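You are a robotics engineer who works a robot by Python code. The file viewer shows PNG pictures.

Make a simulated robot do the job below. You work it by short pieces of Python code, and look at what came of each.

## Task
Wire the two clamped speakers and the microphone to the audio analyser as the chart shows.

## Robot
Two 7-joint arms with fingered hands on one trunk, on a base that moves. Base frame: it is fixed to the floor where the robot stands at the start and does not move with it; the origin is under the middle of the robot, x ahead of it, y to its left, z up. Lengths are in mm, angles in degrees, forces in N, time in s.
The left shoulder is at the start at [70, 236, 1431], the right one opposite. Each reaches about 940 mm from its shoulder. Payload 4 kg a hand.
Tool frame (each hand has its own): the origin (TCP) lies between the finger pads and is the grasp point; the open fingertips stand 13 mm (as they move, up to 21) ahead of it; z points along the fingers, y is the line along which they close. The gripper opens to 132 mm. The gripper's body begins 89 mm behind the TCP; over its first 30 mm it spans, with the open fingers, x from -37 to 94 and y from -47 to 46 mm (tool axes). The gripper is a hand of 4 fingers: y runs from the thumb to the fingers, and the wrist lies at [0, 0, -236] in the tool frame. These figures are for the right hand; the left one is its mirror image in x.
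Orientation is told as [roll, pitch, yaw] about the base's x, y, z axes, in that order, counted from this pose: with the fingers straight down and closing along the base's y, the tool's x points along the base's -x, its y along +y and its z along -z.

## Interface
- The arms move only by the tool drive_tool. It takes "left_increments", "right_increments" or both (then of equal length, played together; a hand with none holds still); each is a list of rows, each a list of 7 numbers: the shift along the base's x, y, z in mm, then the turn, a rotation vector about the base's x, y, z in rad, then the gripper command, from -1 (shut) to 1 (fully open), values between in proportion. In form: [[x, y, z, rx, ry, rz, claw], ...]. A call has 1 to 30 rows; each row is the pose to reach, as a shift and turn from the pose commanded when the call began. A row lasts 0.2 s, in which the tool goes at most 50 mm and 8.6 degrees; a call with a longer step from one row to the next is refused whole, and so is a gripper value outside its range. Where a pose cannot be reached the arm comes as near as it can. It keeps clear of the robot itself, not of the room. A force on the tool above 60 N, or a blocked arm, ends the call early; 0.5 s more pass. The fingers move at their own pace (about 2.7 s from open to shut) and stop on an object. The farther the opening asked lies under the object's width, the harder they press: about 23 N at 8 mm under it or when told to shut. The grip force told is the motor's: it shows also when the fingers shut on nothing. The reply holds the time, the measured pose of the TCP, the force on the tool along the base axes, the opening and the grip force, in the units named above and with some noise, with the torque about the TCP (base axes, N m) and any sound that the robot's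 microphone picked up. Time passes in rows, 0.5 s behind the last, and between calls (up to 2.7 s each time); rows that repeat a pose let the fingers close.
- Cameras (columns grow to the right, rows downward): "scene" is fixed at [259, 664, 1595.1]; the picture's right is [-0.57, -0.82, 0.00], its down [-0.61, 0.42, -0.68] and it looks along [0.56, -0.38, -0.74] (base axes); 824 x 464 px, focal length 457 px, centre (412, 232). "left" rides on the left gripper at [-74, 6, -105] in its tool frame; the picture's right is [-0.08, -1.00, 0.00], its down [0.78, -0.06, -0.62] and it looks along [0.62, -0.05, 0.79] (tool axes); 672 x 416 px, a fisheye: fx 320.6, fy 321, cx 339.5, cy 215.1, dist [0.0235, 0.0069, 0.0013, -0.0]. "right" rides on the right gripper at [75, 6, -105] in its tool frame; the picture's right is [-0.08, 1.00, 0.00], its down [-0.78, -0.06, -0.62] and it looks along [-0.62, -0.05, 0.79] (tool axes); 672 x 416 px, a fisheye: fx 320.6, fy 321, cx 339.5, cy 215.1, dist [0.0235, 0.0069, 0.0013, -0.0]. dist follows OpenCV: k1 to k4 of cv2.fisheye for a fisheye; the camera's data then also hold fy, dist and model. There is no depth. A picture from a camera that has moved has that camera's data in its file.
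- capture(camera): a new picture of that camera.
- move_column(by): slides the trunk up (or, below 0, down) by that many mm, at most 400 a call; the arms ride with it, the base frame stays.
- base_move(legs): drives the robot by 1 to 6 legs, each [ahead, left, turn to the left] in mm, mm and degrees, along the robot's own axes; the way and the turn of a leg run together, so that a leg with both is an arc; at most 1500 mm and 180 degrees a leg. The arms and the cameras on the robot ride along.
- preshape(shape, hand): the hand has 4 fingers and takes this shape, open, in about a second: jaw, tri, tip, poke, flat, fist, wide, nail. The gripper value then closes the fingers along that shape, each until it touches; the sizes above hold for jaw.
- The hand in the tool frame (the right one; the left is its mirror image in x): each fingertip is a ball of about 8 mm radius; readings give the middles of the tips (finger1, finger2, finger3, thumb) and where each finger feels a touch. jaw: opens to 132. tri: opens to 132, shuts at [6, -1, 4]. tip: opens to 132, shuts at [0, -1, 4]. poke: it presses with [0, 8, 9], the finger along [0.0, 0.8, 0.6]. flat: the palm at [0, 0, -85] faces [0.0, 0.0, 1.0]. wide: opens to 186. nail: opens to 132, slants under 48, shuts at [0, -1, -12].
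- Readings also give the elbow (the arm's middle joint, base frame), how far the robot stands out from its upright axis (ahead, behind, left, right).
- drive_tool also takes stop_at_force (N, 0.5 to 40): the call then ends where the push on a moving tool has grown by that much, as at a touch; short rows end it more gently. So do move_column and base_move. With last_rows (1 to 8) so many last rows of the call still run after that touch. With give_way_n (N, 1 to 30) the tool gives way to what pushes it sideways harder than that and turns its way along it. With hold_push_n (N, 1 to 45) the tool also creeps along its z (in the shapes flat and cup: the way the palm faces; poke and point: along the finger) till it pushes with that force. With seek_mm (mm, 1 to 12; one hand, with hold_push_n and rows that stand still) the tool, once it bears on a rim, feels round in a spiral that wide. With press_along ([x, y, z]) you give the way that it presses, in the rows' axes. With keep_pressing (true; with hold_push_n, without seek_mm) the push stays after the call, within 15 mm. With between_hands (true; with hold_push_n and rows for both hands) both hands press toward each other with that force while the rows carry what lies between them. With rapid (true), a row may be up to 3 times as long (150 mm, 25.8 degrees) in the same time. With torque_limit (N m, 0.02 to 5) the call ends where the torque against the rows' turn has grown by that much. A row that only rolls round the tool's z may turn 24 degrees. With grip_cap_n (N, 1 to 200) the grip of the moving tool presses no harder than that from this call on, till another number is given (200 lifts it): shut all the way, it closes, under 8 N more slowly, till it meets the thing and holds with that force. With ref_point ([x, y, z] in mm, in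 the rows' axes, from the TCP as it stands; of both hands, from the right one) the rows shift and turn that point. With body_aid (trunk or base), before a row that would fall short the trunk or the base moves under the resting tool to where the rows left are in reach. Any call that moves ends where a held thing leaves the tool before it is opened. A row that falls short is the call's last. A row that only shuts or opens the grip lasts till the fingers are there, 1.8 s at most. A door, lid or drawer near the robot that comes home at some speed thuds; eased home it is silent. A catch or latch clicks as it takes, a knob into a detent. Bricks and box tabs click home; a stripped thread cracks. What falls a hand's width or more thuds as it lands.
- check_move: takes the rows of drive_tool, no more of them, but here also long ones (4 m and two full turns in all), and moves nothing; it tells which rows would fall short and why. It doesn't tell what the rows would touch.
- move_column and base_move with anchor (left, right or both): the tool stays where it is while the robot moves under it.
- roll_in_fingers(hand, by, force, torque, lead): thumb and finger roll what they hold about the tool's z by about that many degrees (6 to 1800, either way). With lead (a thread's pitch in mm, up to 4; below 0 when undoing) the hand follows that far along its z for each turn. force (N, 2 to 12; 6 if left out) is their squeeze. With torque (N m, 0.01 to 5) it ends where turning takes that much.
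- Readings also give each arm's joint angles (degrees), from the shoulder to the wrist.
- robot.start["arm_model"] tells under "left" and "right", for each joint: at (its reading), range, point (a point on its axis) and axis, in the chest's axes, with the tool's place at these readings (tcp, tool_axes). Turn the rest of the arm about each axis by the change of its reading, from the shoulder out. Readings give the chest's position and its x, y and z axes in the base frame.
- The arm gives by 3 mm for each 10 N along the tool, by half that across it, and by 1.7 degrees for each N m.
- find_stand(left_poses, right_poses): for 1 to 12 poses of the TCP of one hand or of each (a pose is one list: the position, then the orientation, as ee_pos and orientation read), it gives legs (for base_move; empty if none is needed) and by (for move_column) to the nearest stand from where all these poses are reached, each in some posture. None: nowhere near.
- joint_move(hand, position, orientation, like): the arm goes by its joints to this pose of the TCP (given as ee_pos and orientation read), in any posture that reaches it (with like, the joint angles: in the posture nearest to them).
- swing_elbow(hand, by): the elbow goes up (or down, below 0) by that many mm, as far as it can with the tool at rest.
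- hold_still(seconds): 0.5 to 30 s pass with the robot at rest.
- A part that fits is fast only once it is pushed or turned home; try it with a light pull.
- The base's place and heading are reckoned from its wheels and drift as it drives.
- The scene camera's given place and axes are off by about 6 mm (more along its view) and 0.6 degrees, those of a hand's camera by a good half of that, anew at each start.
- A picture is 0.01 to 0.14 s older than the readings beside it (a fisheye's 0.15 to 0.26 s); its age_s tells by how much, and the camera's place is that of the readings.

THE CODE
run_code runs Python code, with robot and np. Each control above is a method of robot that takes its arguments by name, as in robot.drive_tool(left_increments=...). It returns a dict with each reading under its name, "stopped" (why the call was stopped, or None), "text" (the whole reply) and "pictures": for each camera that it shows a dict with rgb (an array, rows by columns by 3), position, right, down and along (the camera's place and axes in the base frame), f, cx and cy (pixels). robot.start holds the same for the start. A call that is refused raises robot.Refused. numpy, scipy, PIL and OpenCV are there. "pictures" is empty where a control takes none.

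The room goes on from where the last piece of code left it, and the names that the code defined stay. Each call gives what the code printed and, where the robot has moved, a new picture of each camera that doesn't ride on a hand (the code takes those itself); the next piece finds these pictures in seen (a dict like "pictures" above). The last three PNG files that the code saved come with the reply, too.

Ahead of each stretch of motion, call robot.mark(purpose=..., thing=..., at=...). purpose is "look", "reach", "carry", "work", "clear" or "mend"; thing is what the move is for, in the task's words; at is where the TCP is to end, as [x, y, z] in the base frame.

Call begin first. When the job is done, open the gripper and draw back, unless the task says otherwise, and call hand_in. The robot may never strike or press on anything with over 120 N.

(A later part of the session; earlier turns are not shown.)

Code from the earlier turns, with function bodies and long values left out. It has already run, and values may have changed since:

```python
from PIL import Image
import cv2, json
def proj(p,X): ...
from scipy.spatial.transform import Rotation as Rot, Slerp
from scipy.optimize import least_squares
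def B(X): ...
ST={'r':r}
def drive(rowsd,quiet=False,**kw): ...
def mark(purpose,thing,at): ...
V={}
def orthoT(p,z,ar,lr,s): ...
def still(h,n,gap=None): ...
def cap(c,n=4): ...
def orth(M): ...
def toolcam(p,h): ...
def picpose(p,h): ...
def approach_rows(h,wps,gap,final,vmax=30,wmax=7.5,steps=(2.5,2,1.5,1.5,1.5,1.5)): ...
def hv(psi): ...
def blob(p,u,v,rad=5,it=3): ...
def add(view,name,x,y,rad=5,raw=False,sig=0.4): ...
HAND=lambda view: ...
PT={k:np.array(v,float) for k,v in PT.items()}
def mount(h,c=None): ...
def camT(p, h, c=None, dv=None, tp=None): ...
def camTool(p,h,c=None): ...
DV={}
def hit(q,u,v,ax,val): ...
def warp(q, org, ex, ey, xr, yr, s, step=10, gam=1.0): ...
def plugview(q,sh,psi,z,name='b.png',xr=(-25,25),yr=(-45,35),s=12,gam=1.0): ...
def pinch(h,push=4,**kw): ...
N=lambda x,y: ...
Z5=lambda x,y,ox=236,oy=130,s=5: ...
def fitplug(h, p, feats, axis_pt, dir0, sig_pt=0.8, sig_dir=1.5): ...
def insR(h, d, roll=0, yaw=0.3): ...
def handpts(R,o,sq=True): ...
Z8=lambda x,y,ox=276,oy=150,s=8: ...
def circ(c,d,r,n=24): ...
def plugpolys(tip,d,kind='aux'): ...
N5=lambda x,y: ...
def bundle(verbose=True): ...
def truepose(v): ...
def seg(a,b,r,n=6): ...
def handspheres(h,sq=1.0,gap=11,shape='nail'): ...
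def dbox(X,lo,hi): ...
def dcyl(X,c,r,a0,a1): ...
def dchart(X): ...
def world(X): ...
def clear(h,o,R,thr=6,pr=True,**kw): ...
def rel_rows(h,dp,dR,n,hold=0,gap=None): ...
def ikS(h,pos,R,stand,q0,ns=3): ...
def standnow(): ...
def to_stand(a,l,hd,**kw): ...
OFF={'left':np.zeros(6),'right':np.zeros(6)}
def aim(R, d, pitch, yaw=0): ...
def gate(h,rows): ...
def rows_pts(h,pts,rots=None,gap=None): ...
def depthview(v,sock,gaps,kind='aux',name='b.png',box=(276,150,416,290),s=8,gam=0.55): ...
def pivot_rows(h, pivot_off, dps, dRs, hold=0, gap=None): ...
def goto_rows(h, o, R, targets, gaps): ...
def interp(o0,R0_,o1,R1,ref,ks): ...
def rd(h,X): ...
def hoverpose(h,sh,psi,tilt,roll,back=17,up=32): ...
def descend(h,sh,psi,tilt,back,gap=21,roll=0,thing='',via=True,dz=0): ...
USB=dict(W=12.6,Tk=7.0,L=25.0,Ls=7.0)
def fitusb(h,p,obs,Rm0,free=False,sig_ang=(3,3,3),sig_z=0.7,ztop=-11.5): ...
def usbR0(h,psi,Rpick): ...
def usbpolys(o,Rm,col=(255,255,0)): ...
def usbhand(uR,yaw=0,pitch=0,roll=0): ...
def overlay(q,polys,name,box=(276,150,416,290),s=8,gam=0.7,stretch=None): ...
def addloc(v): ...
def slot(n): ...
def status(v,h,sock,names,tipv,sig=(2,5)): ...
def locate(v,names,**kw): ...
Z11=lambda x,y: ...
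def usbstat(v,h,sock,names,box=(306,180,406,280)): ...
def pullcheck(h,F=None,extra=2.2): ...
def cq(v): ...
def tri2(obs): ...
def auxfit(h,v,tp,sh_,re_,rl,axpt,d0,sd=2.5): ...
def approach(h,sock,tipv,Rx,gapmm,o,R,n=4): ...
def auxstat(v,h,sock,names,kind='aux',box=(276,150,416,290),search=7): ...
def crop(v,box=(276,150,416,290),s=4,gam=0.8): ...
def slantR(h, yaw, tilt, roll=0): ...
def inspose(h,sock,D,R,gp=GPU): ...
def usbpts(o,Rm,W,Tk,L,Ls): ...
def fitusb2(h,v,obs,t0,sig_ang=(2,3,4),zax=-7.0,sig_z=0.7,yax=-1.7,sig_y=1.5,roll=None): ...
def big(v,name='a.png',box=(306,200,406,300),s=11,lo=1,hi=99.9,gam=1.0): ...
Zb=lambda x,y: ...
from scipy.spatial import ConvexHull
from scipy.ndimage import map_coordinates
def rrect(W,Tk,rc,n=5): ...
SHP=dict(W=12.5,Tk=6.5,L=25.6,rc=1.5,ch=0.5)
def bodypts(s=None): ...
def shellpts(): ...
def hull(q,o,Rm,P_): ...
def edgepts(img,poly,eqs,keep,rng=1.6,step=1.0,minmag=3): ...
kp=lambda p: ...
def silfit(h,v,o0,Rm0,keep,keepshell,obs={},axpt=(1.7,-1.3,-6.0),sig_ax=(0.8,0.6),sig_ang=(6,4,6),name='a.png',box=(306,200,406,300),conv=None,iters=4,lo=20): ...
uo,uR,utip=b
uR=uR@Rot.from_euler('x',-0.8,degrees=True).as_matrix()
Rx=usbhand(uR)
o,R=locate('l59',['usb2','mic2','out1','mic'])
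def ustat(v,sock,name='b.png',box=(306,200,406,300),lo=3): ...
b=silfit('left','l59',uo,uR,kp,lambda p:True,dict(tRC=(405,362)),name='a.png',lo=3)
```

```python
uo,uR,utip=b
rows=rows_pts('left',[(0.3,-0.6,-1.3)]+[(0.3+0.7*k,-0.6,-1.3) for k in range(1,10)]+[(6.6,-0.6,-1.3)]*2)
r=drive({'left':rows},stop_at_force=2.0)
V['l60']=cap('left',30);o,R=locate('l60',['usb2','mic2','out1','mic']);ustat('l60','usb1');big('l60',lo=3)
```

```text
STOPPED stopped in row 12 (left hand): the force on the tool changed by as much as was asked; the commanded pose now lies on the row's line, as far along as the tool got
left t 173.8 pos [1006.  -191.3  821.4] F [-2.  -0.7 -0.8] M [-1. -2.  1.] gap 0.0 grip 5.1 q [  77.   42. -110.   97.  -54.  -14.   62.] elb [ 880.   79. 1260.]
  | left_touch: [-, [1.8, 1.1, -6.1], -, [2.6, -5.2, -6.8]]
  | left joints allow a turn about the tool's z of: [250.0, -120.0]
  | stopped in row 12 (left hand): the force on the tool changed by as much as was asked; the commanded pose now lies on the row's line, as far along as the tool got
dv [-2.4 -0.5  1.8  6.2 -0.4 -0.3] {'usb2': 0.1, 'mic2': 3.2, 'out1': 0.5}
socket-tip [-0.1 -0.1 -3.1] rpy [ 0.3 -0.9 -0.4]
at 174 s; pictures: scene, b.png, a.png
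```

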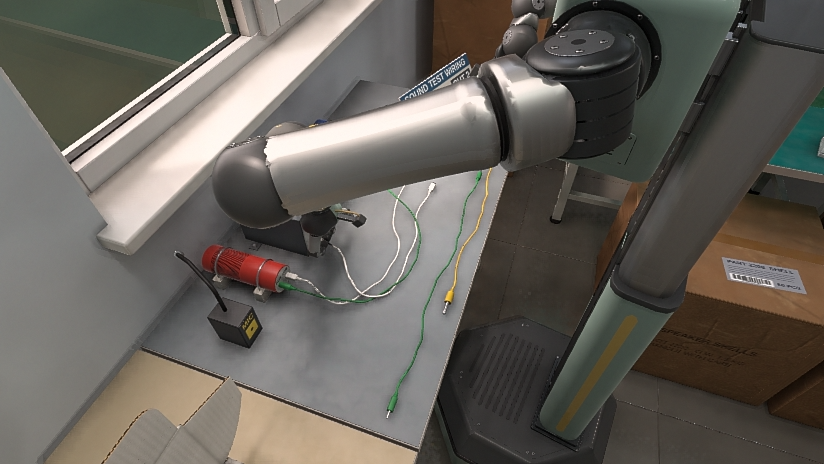

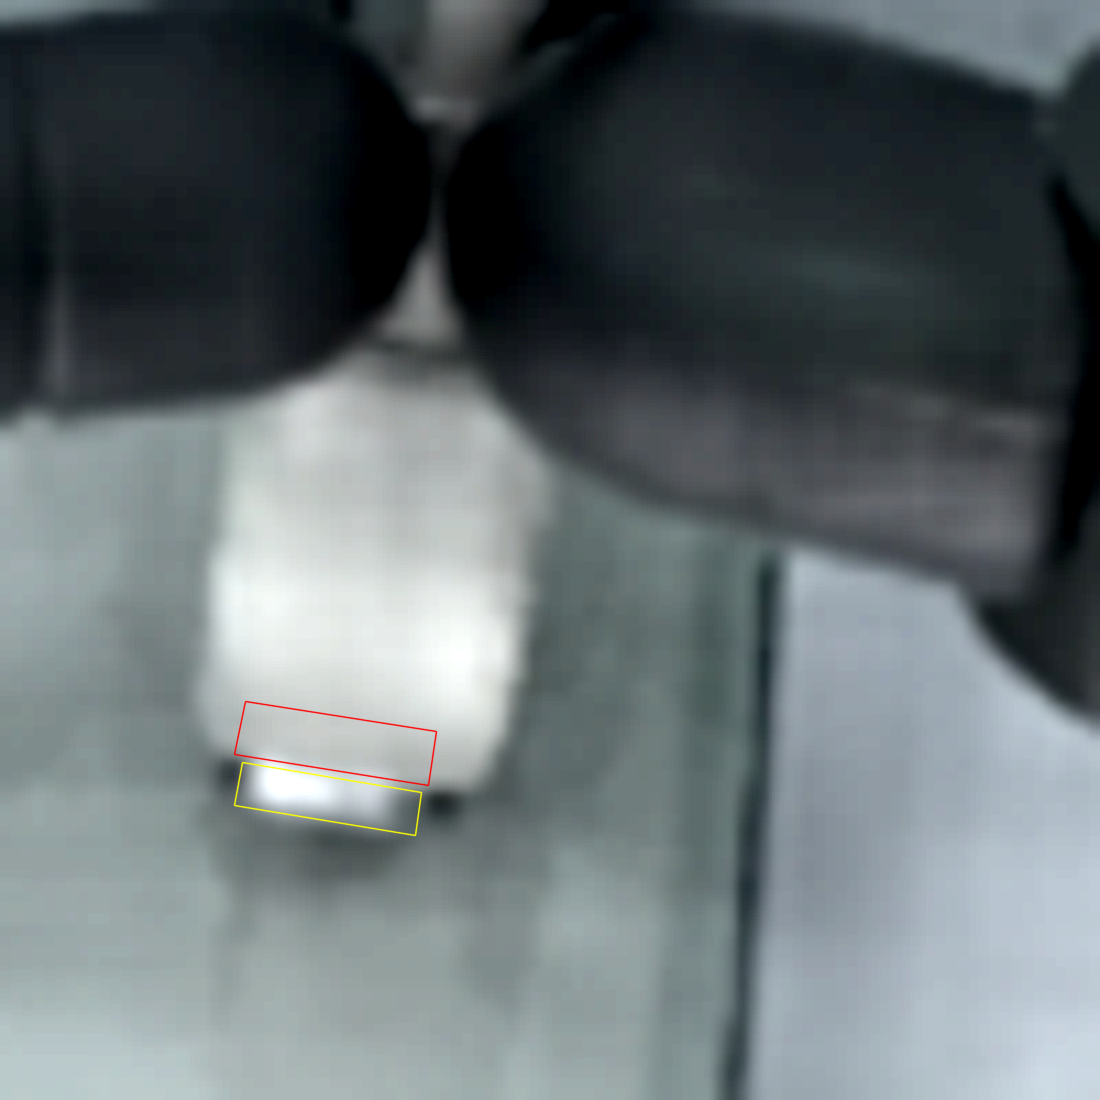

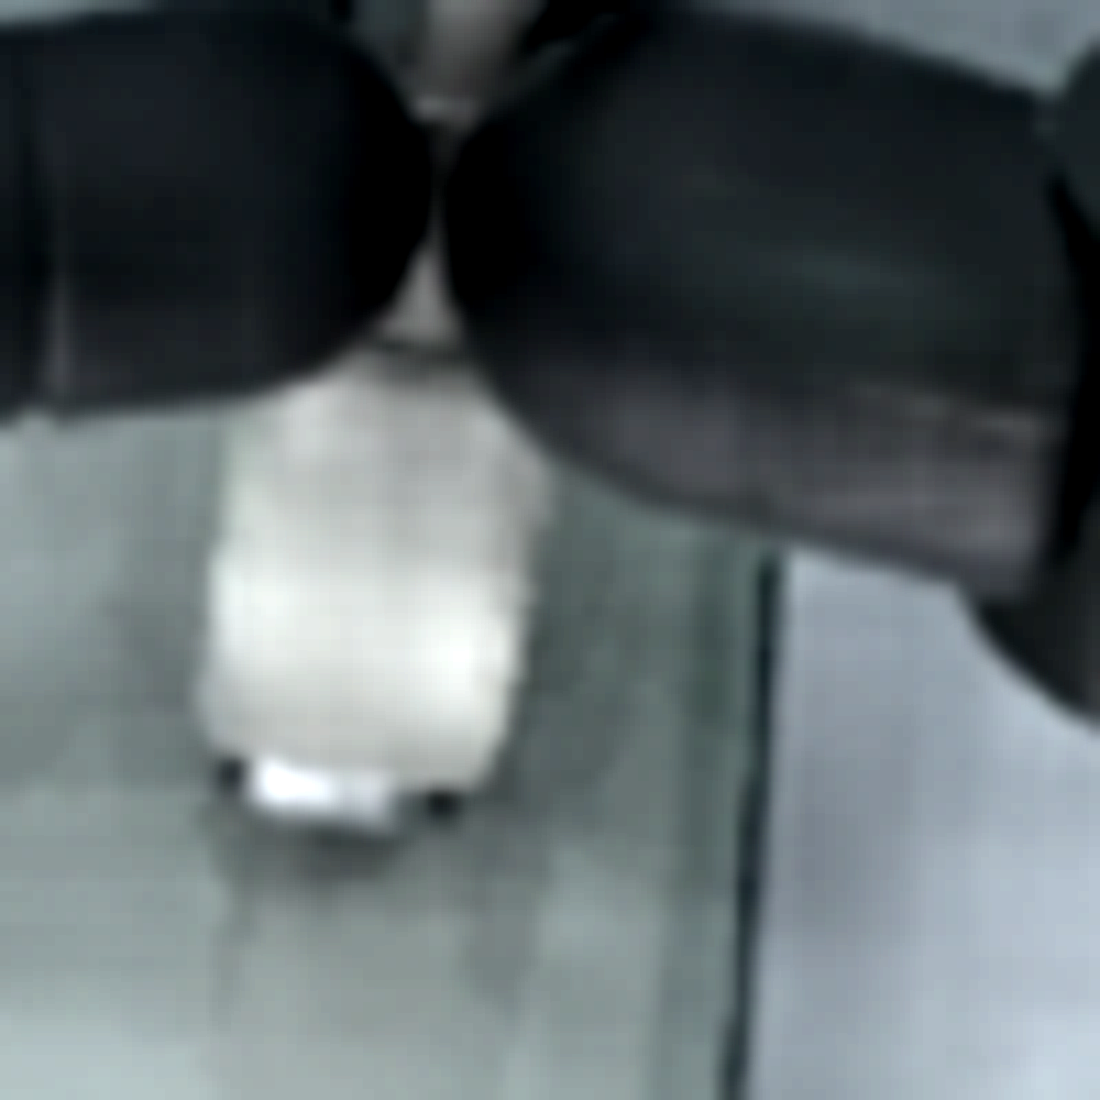

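```python
rows=rows_pts('left',[(-2.5,0,-0.5),(-3.6,0,-1.8)]+[(-3.6+0.8*k,0,-1.8) for k in range(1,11)]+[(4.4,0,-1.8)]*2)
r=drive({'left':rows},stop_at_force=4.0)
V['l61']=cap('left',30);o,R=locate('l61',['usb2','out1']);ustat('l61','usb1');big('l61',lo=3)
```

```text
STOPPED stopped in row 11 (left hand): the force on the tool changed by as much as was asked; the commanded pose now lies on the row's line, as far along as the tool got
left t 176.5 pos [1006.4 -191.2  818. ] F [-0.2 -0.3 -0.6] M [-1. -1.  1.] gap 0.0 grip 8.2 q [  76.   42. -110.   97.  -54.  -14.   62.] elb [ 880.   80. 1258.]
  | left_touch: [-, [3.4, 1.1, -5.2], -, [2.2, -3.3, -5.0]]
  | left joints allow a turn about the tool's z of: [250.0, -120.0]
  | stopped in row 11 (left hand): the force on the tool changed by as much as was asked; the commanded pose now lies on the row's line, as far along as the tool got
dv [-0.1  0.   0.7  0.4 -0.3 -1.7] {'usb2': 0.0, 'out1': 0.0}
socket-tip [-1.1  0.6  0.8] rpy [-0.1 -0.8 -0.4]
at 176 s; pictures: scene, b.png, a.png
```

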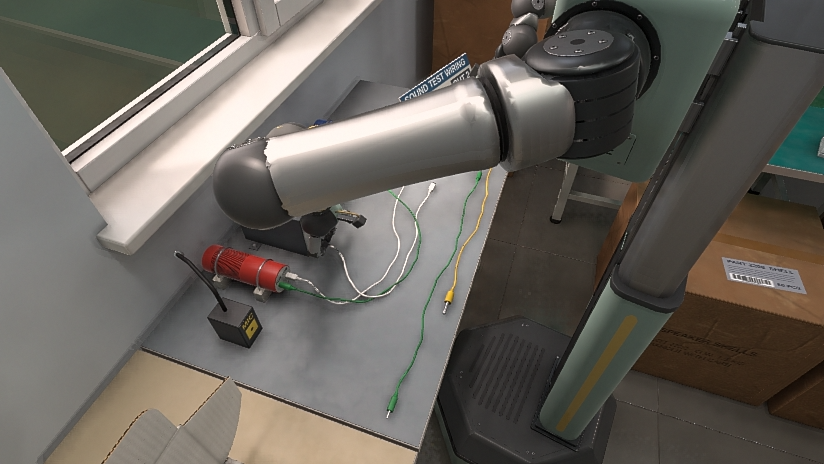

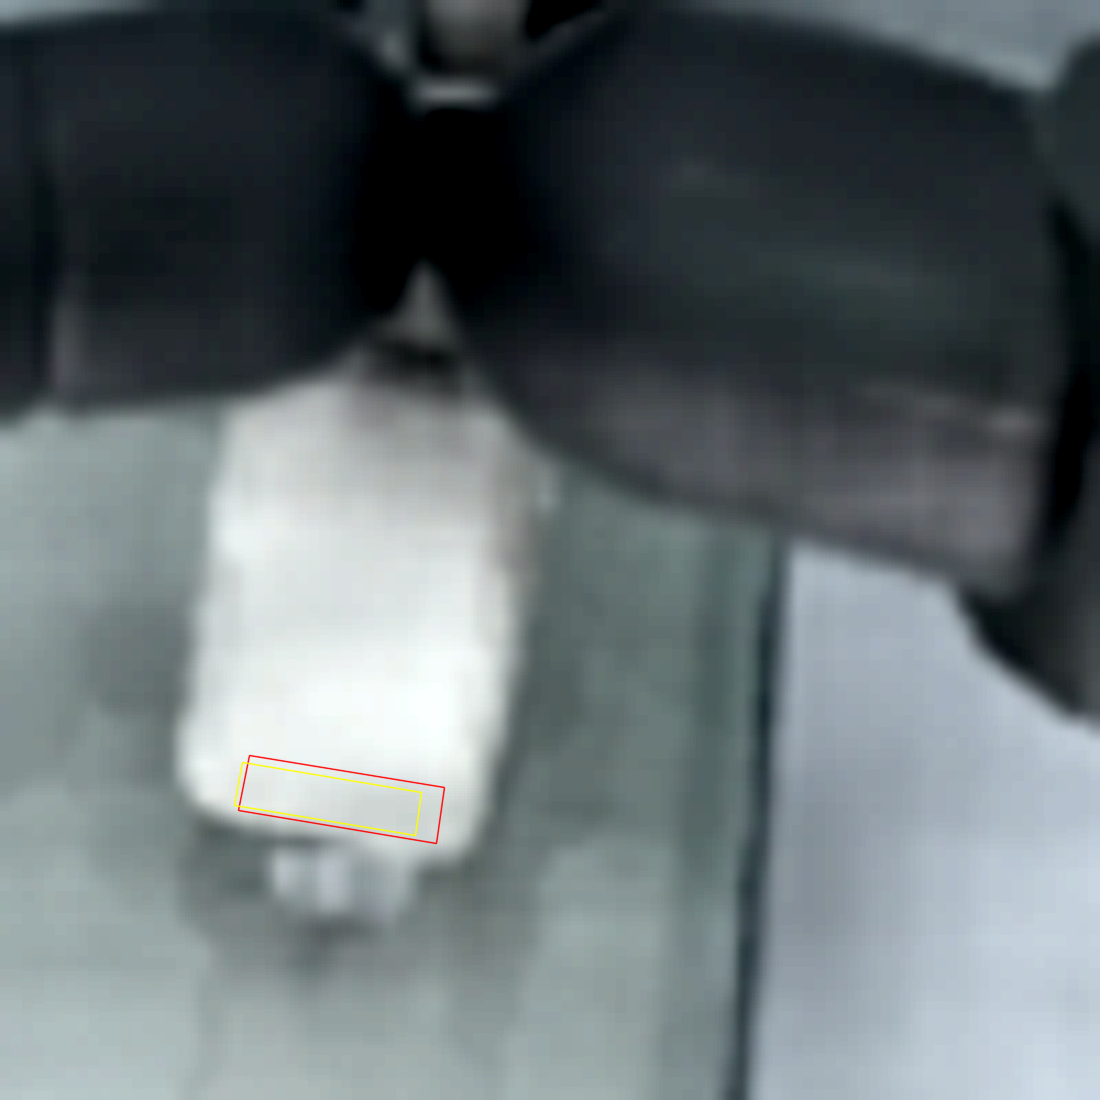

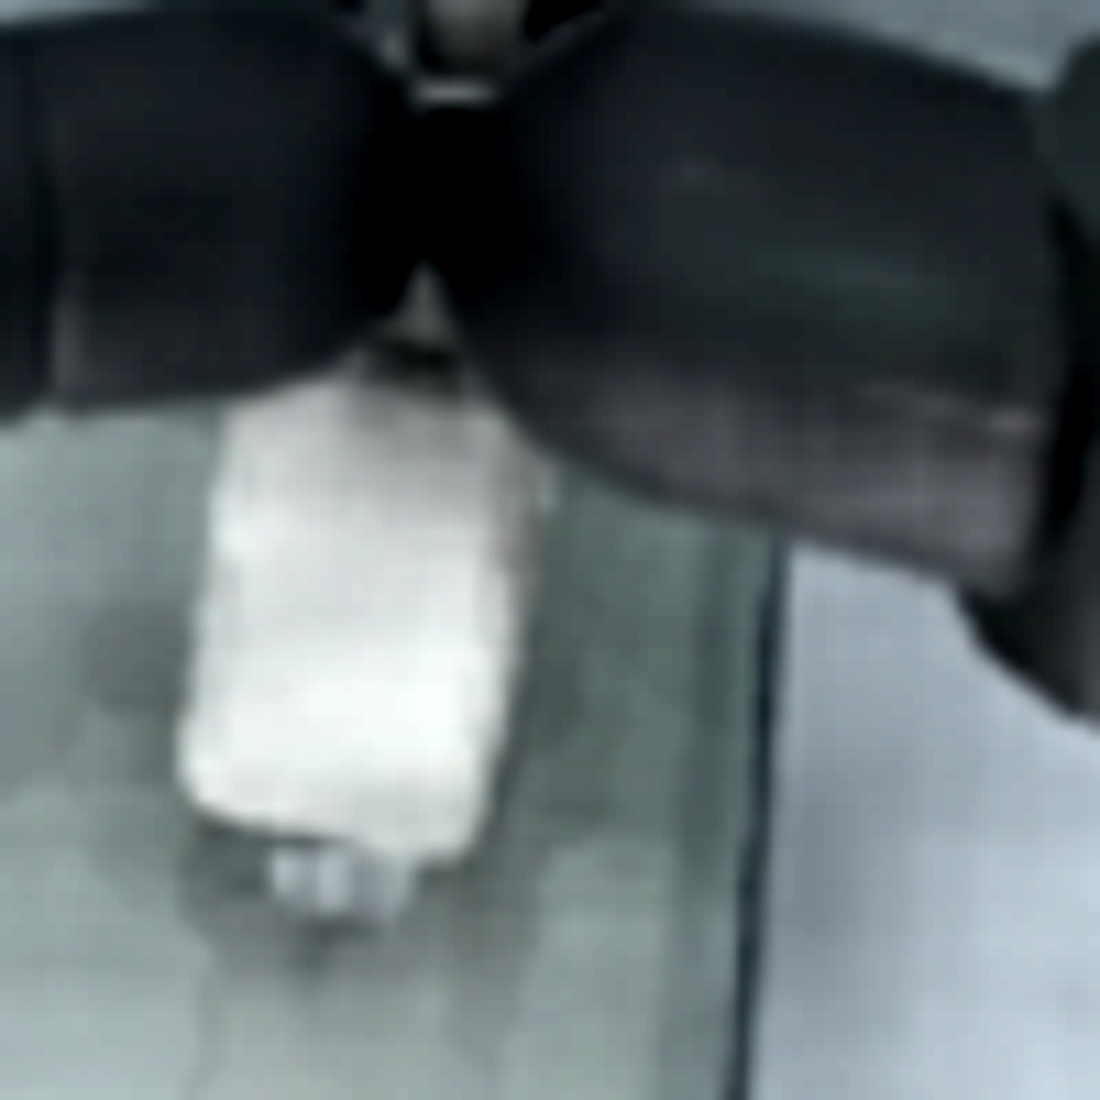

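```python
print(ST['r']['left_fingertips'])
o,R=truepose('l61');q=camT(V['l61'],'left',dv=DV['l61'])
X=hit(q,*Zb(318,912),0,1044.2);print(X-PT['usb1'],R.T@(X-o))
o60,R60=locate('l60',['usb2','out1']);q=camT(V['l60'],'left',dv=DV['l60']);X=hit(q,*Zb(333,826),0,1044.4);print(X-PT['usb1'],R60.T@(X-o60),utip+1.25*uR[:,2]);ustat('l60','usb1','c.png')
Rm=uR@Rot.from_euler('y',-9,degrees=True).as_matrix()
b=silfit('left','l61',np.array([2.8,-1.1,-5.5])+32*Rm[:,0],Rm,kp,lambda p:p[0]>332,dict(tRC=(410,360)),axpt=(2.8,-1.1,-5.5),name='a.png',lo=3)
print(b[2]+1.25*b[1][:,2]);big('l61','b.png',box=(306,170,406,270),lo=0,hi=70,gam=0.7)
```

```text
[[-23.3, 77.6, 2.6], [0.4, 5.9, -9.7], [22.7, 79.3, 3.4], [-0.3, -10.3, -11.5]]
[-0.2 -0.2  6.6] [ 40.7   0.7 -10.5]
dv [-0.9 -0.7  0.6  2.  -0.2 -4.7] {'usb2': 0.0, 'out1': 0.0}
[-0.   0.2  4.7] [39.9  0.1 -6. ] [41.5  0.4 -4.3]
socket-tip [-1.7  0.2 -1.9] rpy [ 0.  -0.8 -0.7]
shoulder [34.8  0.5 -7.8] tilt -4.0 yaw 3.0 roll -7.7 bias 0.43 n 59 14 last res [-0.1 -0.1  0.1  0.2 -0.1  0.9 -0.5 -0.3]
[41.1  1.1 -9.5]
at 176 s; pictures: c.png, a.png, b.png
```

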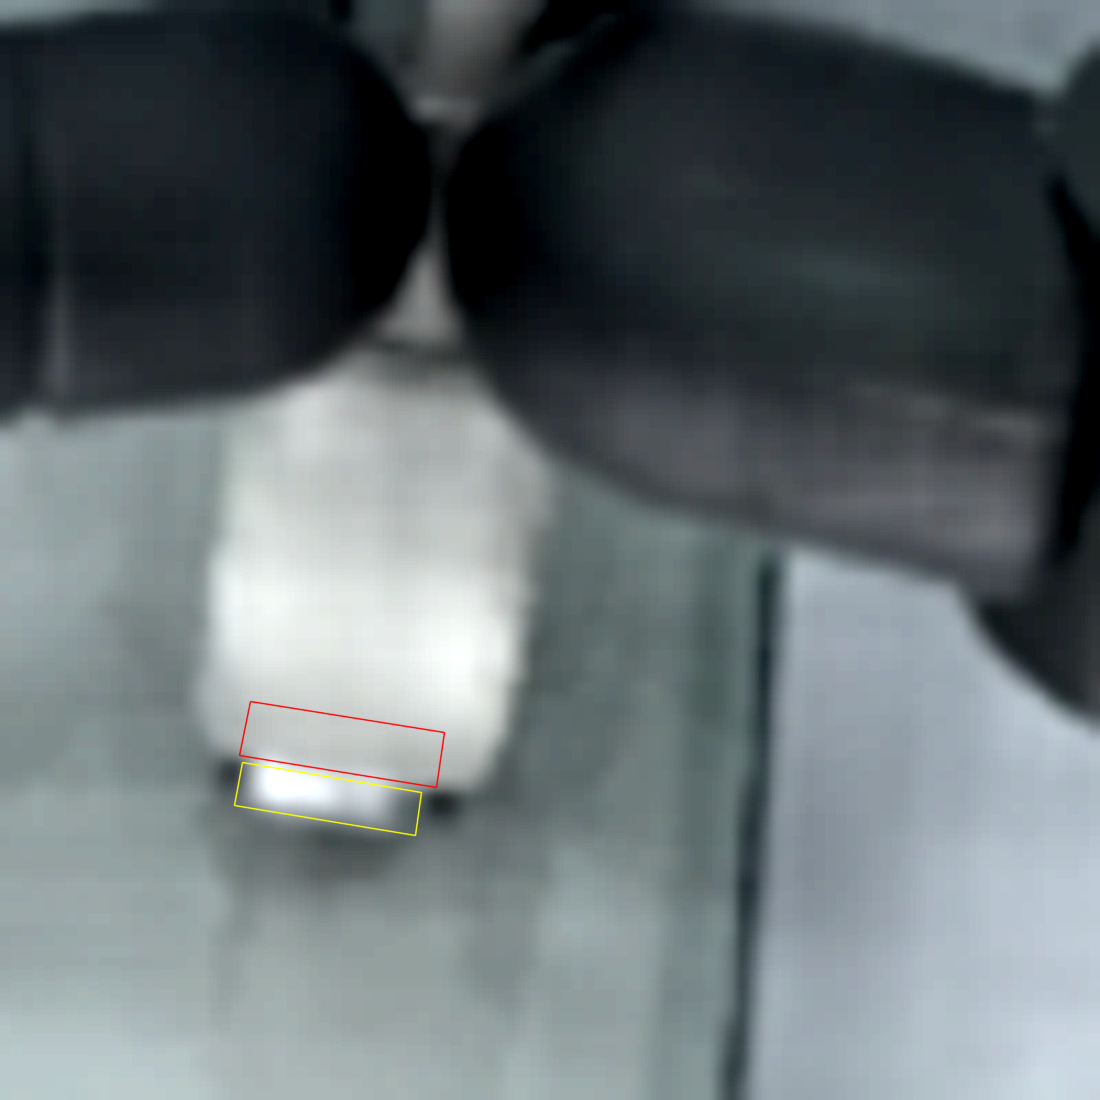

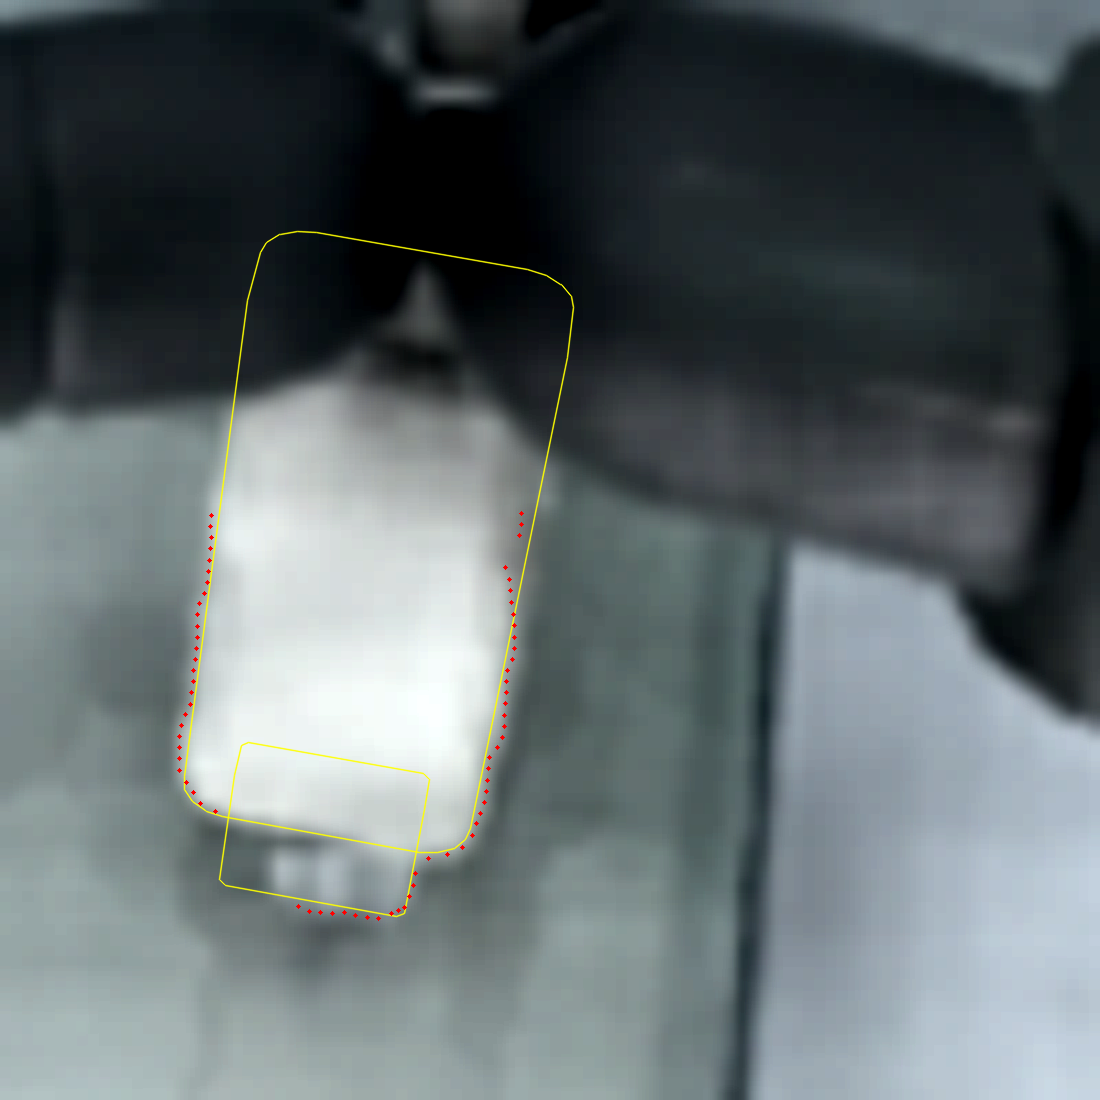

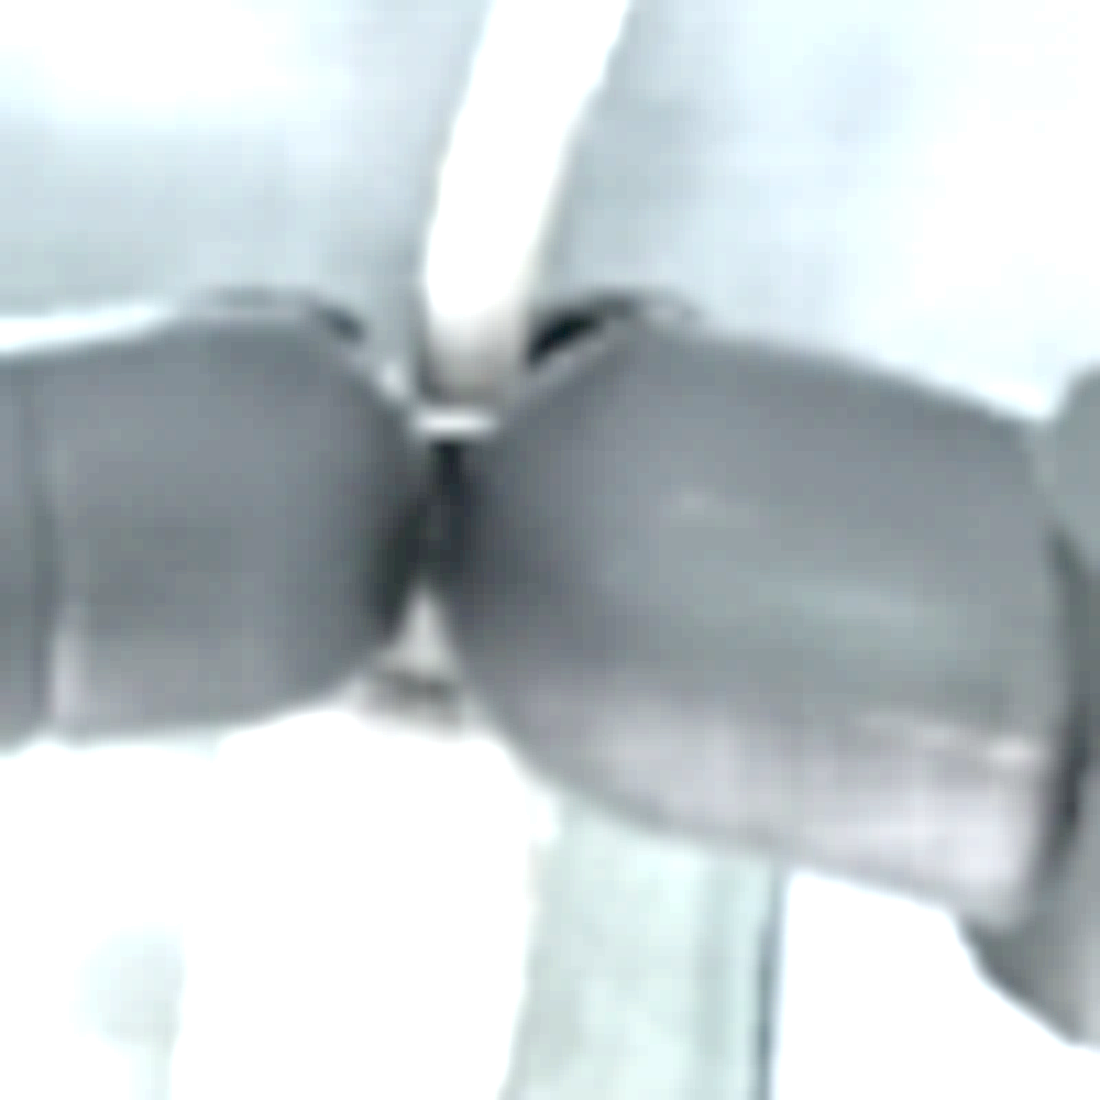

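```python
def gray(v):
    g=V[v]['rgb'].astype(np.float32).mean(2);return np.log(g+8)
def planewarp(q,g,c,hw,hh,s=0.33):
    ys=np.arange(-hw,hw+1e-6,s);zs=np.arange(-hh,hh+1e-6,s);Y,Z=np.meshgrid(ys,zs)
    uv=proj(q,np.stack([np.full_like(Y,c[0]),c[1]+Y,c[2]+Z],-1)).astype(np.float32)
    ok=uv[...,0].min()>2 and uv[...,0].max()<669 and uv[...,1].min()>2 and uv[...,1].max()<413
    return cv2.remap(g,uv[...,0],uv[...,1],cv2.INTER_CUBIC),ok
def faceview(v,name='c.png',lr=(-620,90),s=2.2):
    q=camT(V[v],HAND(v),dv=DV[v]);Image.fromarray(warp(q,[1044.4,0,0],[0,-1,0],[0,0,1],(-lr[1],-lr[0]),(780,900),s,20)).save(name)
faceview('l58',lr=(-480,90),s=3)
```

```text
at 176 s; pictures: c.png
```

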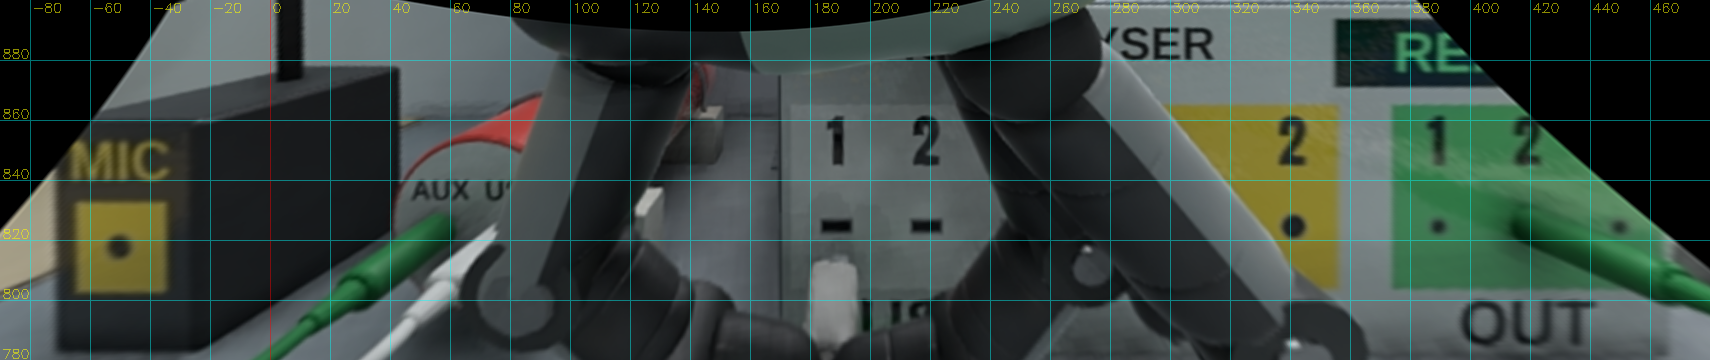

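```python
LM=[]
def addlm(ref,items):
    q=camT(V[ref],HAND(ref),dv=DV[ref]);g=gray(ref)
    for nm,a,l,z,hw,hh in items:
        t,ok=planewarp(q,g,(a,l,z),hw,hh)
        LM[:]=[x for x in LM if x[0]!=nm];LM.append((nm,np.array([a,l,z],float),hw,hh,t))
addlm('l58',[('u1n',1044.4,-188.6,853,7,10),('u2n',1044.4,-218.8,853,7,10),('u2s',1044.4,-218.8,824.6,8,5),('u1s',1044.4,-188.6,824.6,8,5),('m2n',1044.4,-341,853,7,10),('m2s',1044.4,-341,824.6,7,7),('o1n',1044.4,-389,853,7,10),('o1s',1044.4,-389,824.6,6,6),
 ('raux',1044.0,-56.5,837,11,5),('micsq',1044.6,39,818,8,19),('mics',1044.6,50.5,817.7,8,8),('micC',1044.6,41,847,9,9),('UT',1044.4,-427,792,14,8),('SER',1044.4,-300,885,15,7)])
def fine(v,skip=(),thr=0.8,sig=(2,5),pr=True):
    h=HAND(v);p=V[v];tp=picpose(p,h);dv=DV.get(v,OFF[h]).copy();g=gray(v);S=0.33
    for it,m in enumerate((3.3,1.65,1.0)):
        q=camT(p,h,dv=dv,tp=tp);obs=[]
        for nm,c,hw,hh,t in LM:
            if nm in skip: continue
            n=int(round(m/S));im,ok=planewarp(q,g,c,hw+n*S,hh+n*S)
            if not ok: continue
            im=im[:t.shape[0]+2*n,:t.shape[1]+2*n]
            cc=cv2.matchTemplate(im,t,cv2.TM_CCOEFF_NORMED);i,j=np.unravel_index(cc.argmax(),cc.shape)
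            if cc[i,j]<thr or i in (0,cc.shape[0]-1) or j in (0,cc.shape[1]-1): continue
            sub=lambda a,b,c_:0.5*(a-c_)/(a-2*b+c_)
            d=np.array([0,(j+sub(*cc[i,j-1:j+2])-n)*S,(i+sub(*cc[i-1:i+2,j])-n)*S]);obs.append((nm,c,proj(q,c+d),cc[i,j]))
        def f(x):
            q=camT(p,h,dv=x,tp=tp)
            return np.r_[np.concatenate([(proj(q,c)-uv)/0.2 for _,c,uv,_ in obs]),(x[:3]-OFF[h][:3])/sig[0],(x[3:]-OFF[h][3:])/sig[1]]
        s=least_squares(f,dv,loss='soft_l1');dv=s.x
    DV[v]=dv;q=camT(p,h,dv=dv,tp=tp)
    if pr: print(v,'dv',dv,{nm:round(float(np.linalg.norm(proj(q,c)-uv)),1) for nm,c,uv,cc in obs})
    return truepose(v)
for v in ('l59','l60','l61'):
    o,R=fine(v,skip=('u1s',));print(o)
o60,R60=truepose('l60');q=camT(V['l60'],'left',dv=DV['l60']);X=hit(q,*Zb(333,826),0,1044.4);print(X-PT['usb1'],R60.T@(X-o60))
o,R=truepose('l61');q=camT(V['l61'],'left',dv=DV['l61']);X=hit(q,*Zb(313,903),0,1044.3);print(X-PT['usb1'],R.T@(X-o))
```

```text
l59 dv [ 0.5 -0.2 -1.1 -1.7 -0.7 -2.5] {'u1n': 0.1, 'u2n': 0.1, 'u2s': 0.1, 'm2n': 0.1, 'o1n': 0.2, 'o1s': 0.0, 'raux': 0.0, 'micsq': 0.0, 'mics': 0.0, 'UT': 0.1, 'SER': 0.1}
[1000.4 -189.2  819.6]
l60 dv [-1.  -1.1 -0.5 -1.9  0.2 -3.4] {'u1n': 0.2, 'u2n': 0.0, 'u2s': 0.2, 'm2n': 0.1, 'o1n': 0.4, 'o1s': 0.1, 'raux': 0.1, 'UT': 0.1, 'SER': 0.0}
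[1005.  -190.3  819. ]
l61 dv [ 0.5  0.1  0.3 -0.8 -1.5 -4.8] {'u1n': 0.4, 'u2n': 0.0, 'u2s': 0.0, 'm2n': 0.1, 'm2s': 0.5, 'o1n': 0.2, 'o1s': 0.1, 'raux': 0.1, 'UT': 0.1, 'SER': 0.0}
[1005.2 -190.5  817. ]
[-0.  -0.1  3.6] [40.1  0.1 -5.9]
[-0.1 -0.5  6.1] [ 40.2   1.  -10.4]
at 176 s; pictures: none, as the robot has not moved
```

```python
uR=b[1]@Rot.from_euler('y',-1.4,degrees=True).as_matrix();utip=np.array([39.9,1.0,-10.7])-1.25*uR[:,2];uo=utip-6.5*uR[:,0]
print(utip,np.degrees(np.arcsin(uR[2,0])))
o,R=truepose('l61');Rx=usbhand(uR,yaw=-2.5,pitch=3.5);rv=Rot.from_matrix(Rx@R.T).as_rotvec();print(np.degrees(rv))
e=PT['usb1']-(o+R@utip);print(e)
clear('left',PT['usb1']+[3,0,0]-Rx@utip,Rx,gap=3,thr=10)
tz=e[2]-0.4
dps=[(-3,0,0),(-6,e[1]*0.3,tz*0.3),(-7,e[1]*0.7,tz*0.7),(-6.5,e[1],tz),(-5,e[1],tz),(-3.8,e[1],tz),(e[0]-3,e[1],tz)]
mark('mend','white USB plug into USB 1',PT['usb1']-[3,0,0]-Rx@utip)
rows=pivot_rows('left',R@utip,dps,[rv*k for k in (0,0.3,0.7,1,1,1,1)],hold=2);gate('left',rows)
r=drive({'left':rows})
V['l62']=cap('left',30);o,R=fine('l62',skip=('u1s',));ustat('l62','usb1')
b=silfit('left','l62',uo,uR,kp,lambda p:True,dict(tRC=(410,360)),axpt=(2.8,-1.1,-5.5),name='a.png',lo=3);print(b[2])
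```

```text
[40.   0.8 -9.5] -5.405873192176555
[-0.2  7.1 -1.5]
[ 0.2  0.5 -5.1]
   clear: [(0.7, 'spNprox', 'ana'), (2.8, 'spNdist', 'ana'), (8.9, 'palm', 'ana')]
left t 178.4 pos [1002.8 -188.4  818.1] F [-0.1 -0.9 -0.8] M [ 2.  1. -2.] gap 0.0 grip 3.8 q [  77.   40. -109.   90.  -58.   -4.   60.] elb [ 884.   69. 1261.]
  | left_touch: [-, [3.0, -0.1, -5.3], -, [1.4, -4.0, -6.0]]
  | left joints allow a turn about the tool's z of: [240.0, -120.0]
l62 dv [ 0.9 -0.9 -0.7 -1.7 -1.  -4. ] {'u1n': 0.1, 'u2n': 0.1, 'u2s': 0.1, 'm2n': 0.0, 'm2s': 1.1, 'o1s': 0.1, 'raux': 0.1, 'UT': 0.1, 'SER': 0.2}
socket-tip [ 3.  -0.1 -0.5] rpy [-0.  -3.3 -2.5]
shoulder [34.6  0.9 -7.7] tilt -3.7 yaw 4.3 roll -7.6 bias 0.75 n 60 22 last res [-0.4 -0.2 -0.   0.4 -0.2  1.5 -0.3 -0.4]
[41.1  1.4 -8.1]
at 178 s; pictures: scene, b.png, a.png
```

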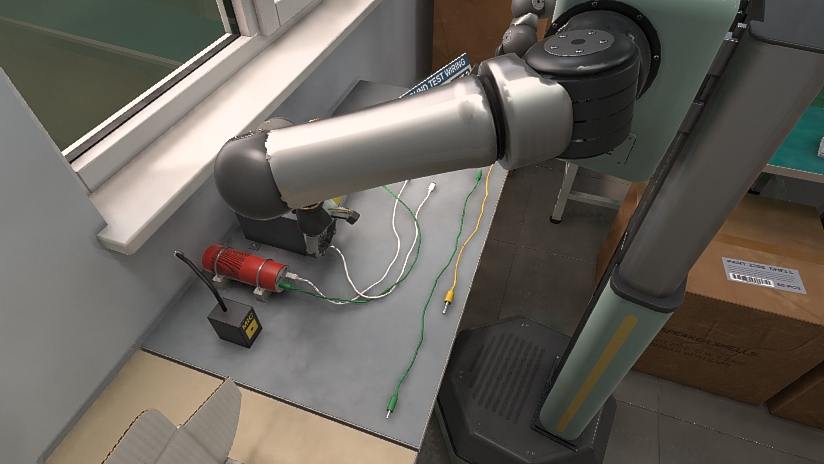

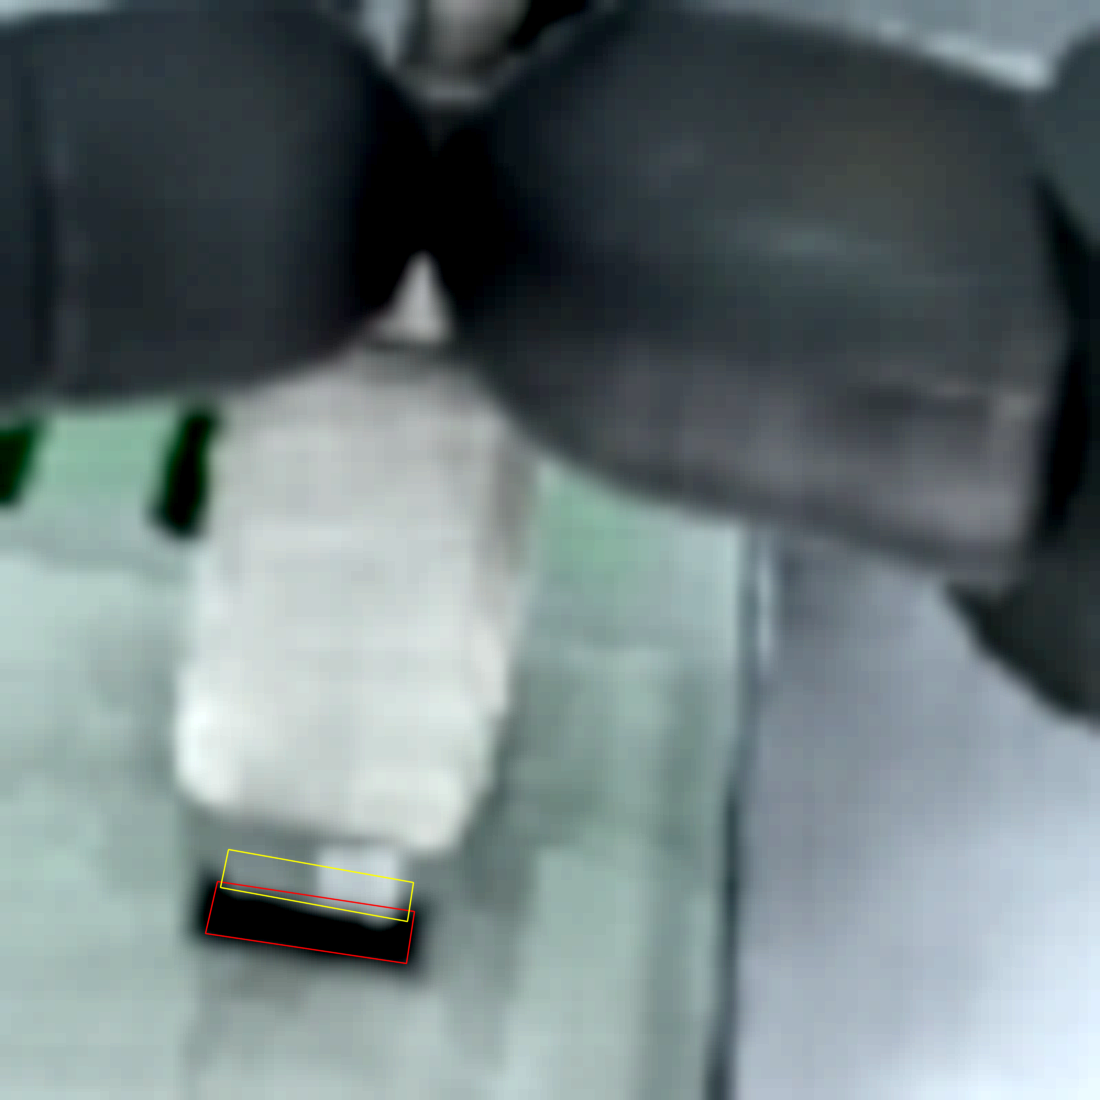

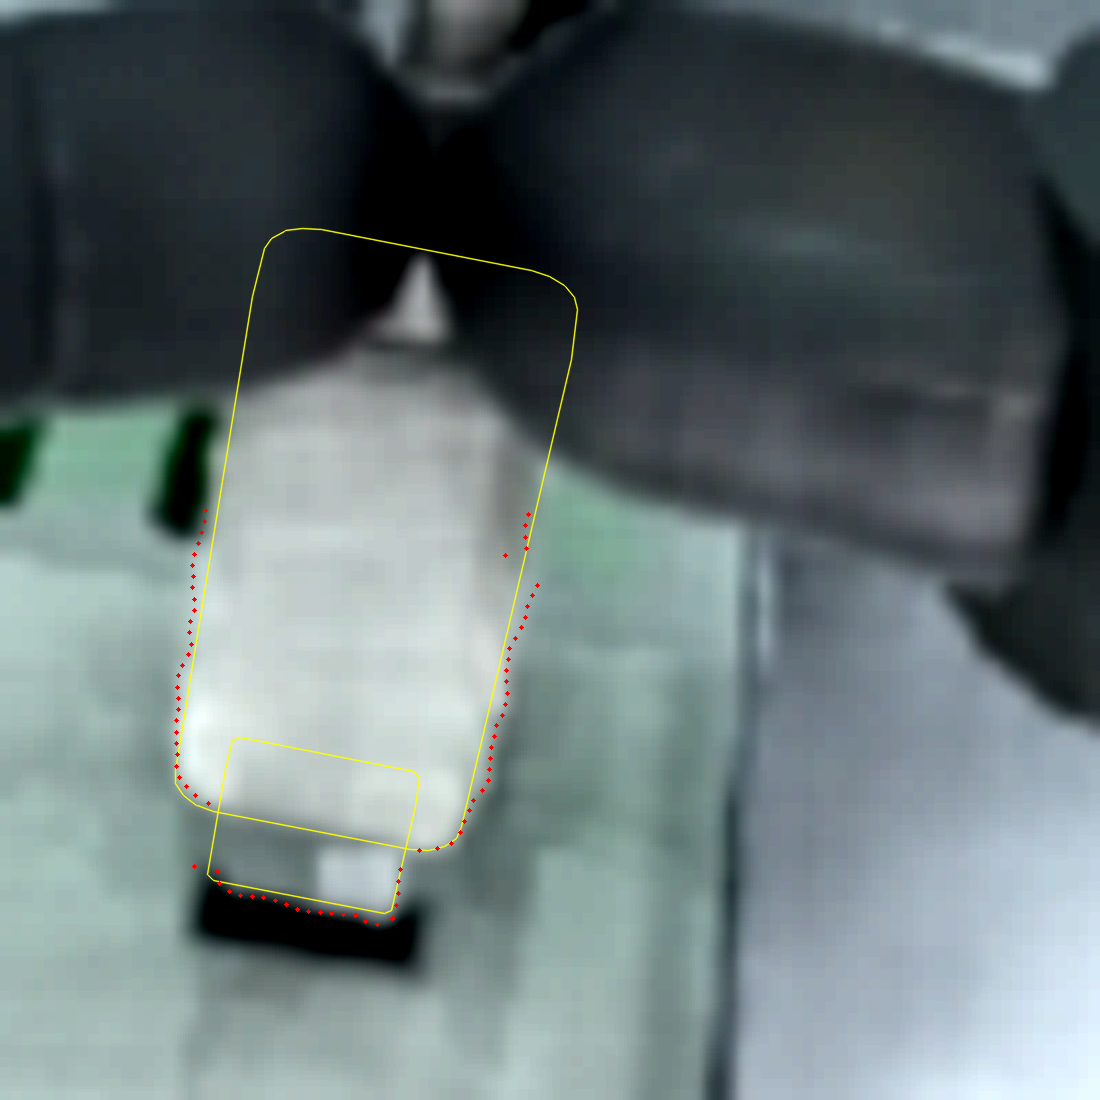

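```python
utip=utip+[0,0.3,-0.2];uo=utip-6.5*uR[:,0]
mark('work','white USB plug into USB 1',PT['usb1']-Rx@uo)
r=drive({'left':rows_pts('left',[(0.7,0.1,-0.7),(1.4,0.2,-1.2),(2.0,0.2,-1.2),(2.0,0.2,-1.2),(2.0,0.2,-1.2)])})
V['l63']=cap('left',30);o,R=fine('l63',skip=('u1s','m2s'));ustat('l63','usb1');big('l63',lo=3)
```

```text
left t 179.6 pos [1005.4 -188.1  817.3] F [-1.7 -0.3  0.2] M [-2. -1.  2.] gap 0.0 grip 3.7 q [  77.   39. -109.   90.  -58.   -4.   59.] elb [ 882.   68. 1262.]
  | left_touch: [-, [3.1, 0.8, -4.9], -, [0.9, -4.9, -6.1]]
  | left joints allow a turn about the tool's z of: [240.0, -120.0]
l63 dv [-0.9 -0.4 -0.7 -0.7 -0.5 -2.3] {'u1n': 0.1, 'u2n': 0.2, 'u2s': 0.1, 'm2n': 0.0, 'o1s': 0.1, 'raux': 0.1, 'UT': 0.1, 'SER': 0.1}
socket-tip [1.5 0.2 1.1] rpy [-0.  -3.3 -2.5]
at 180 s; pictures: scene, b.png, a.png
```

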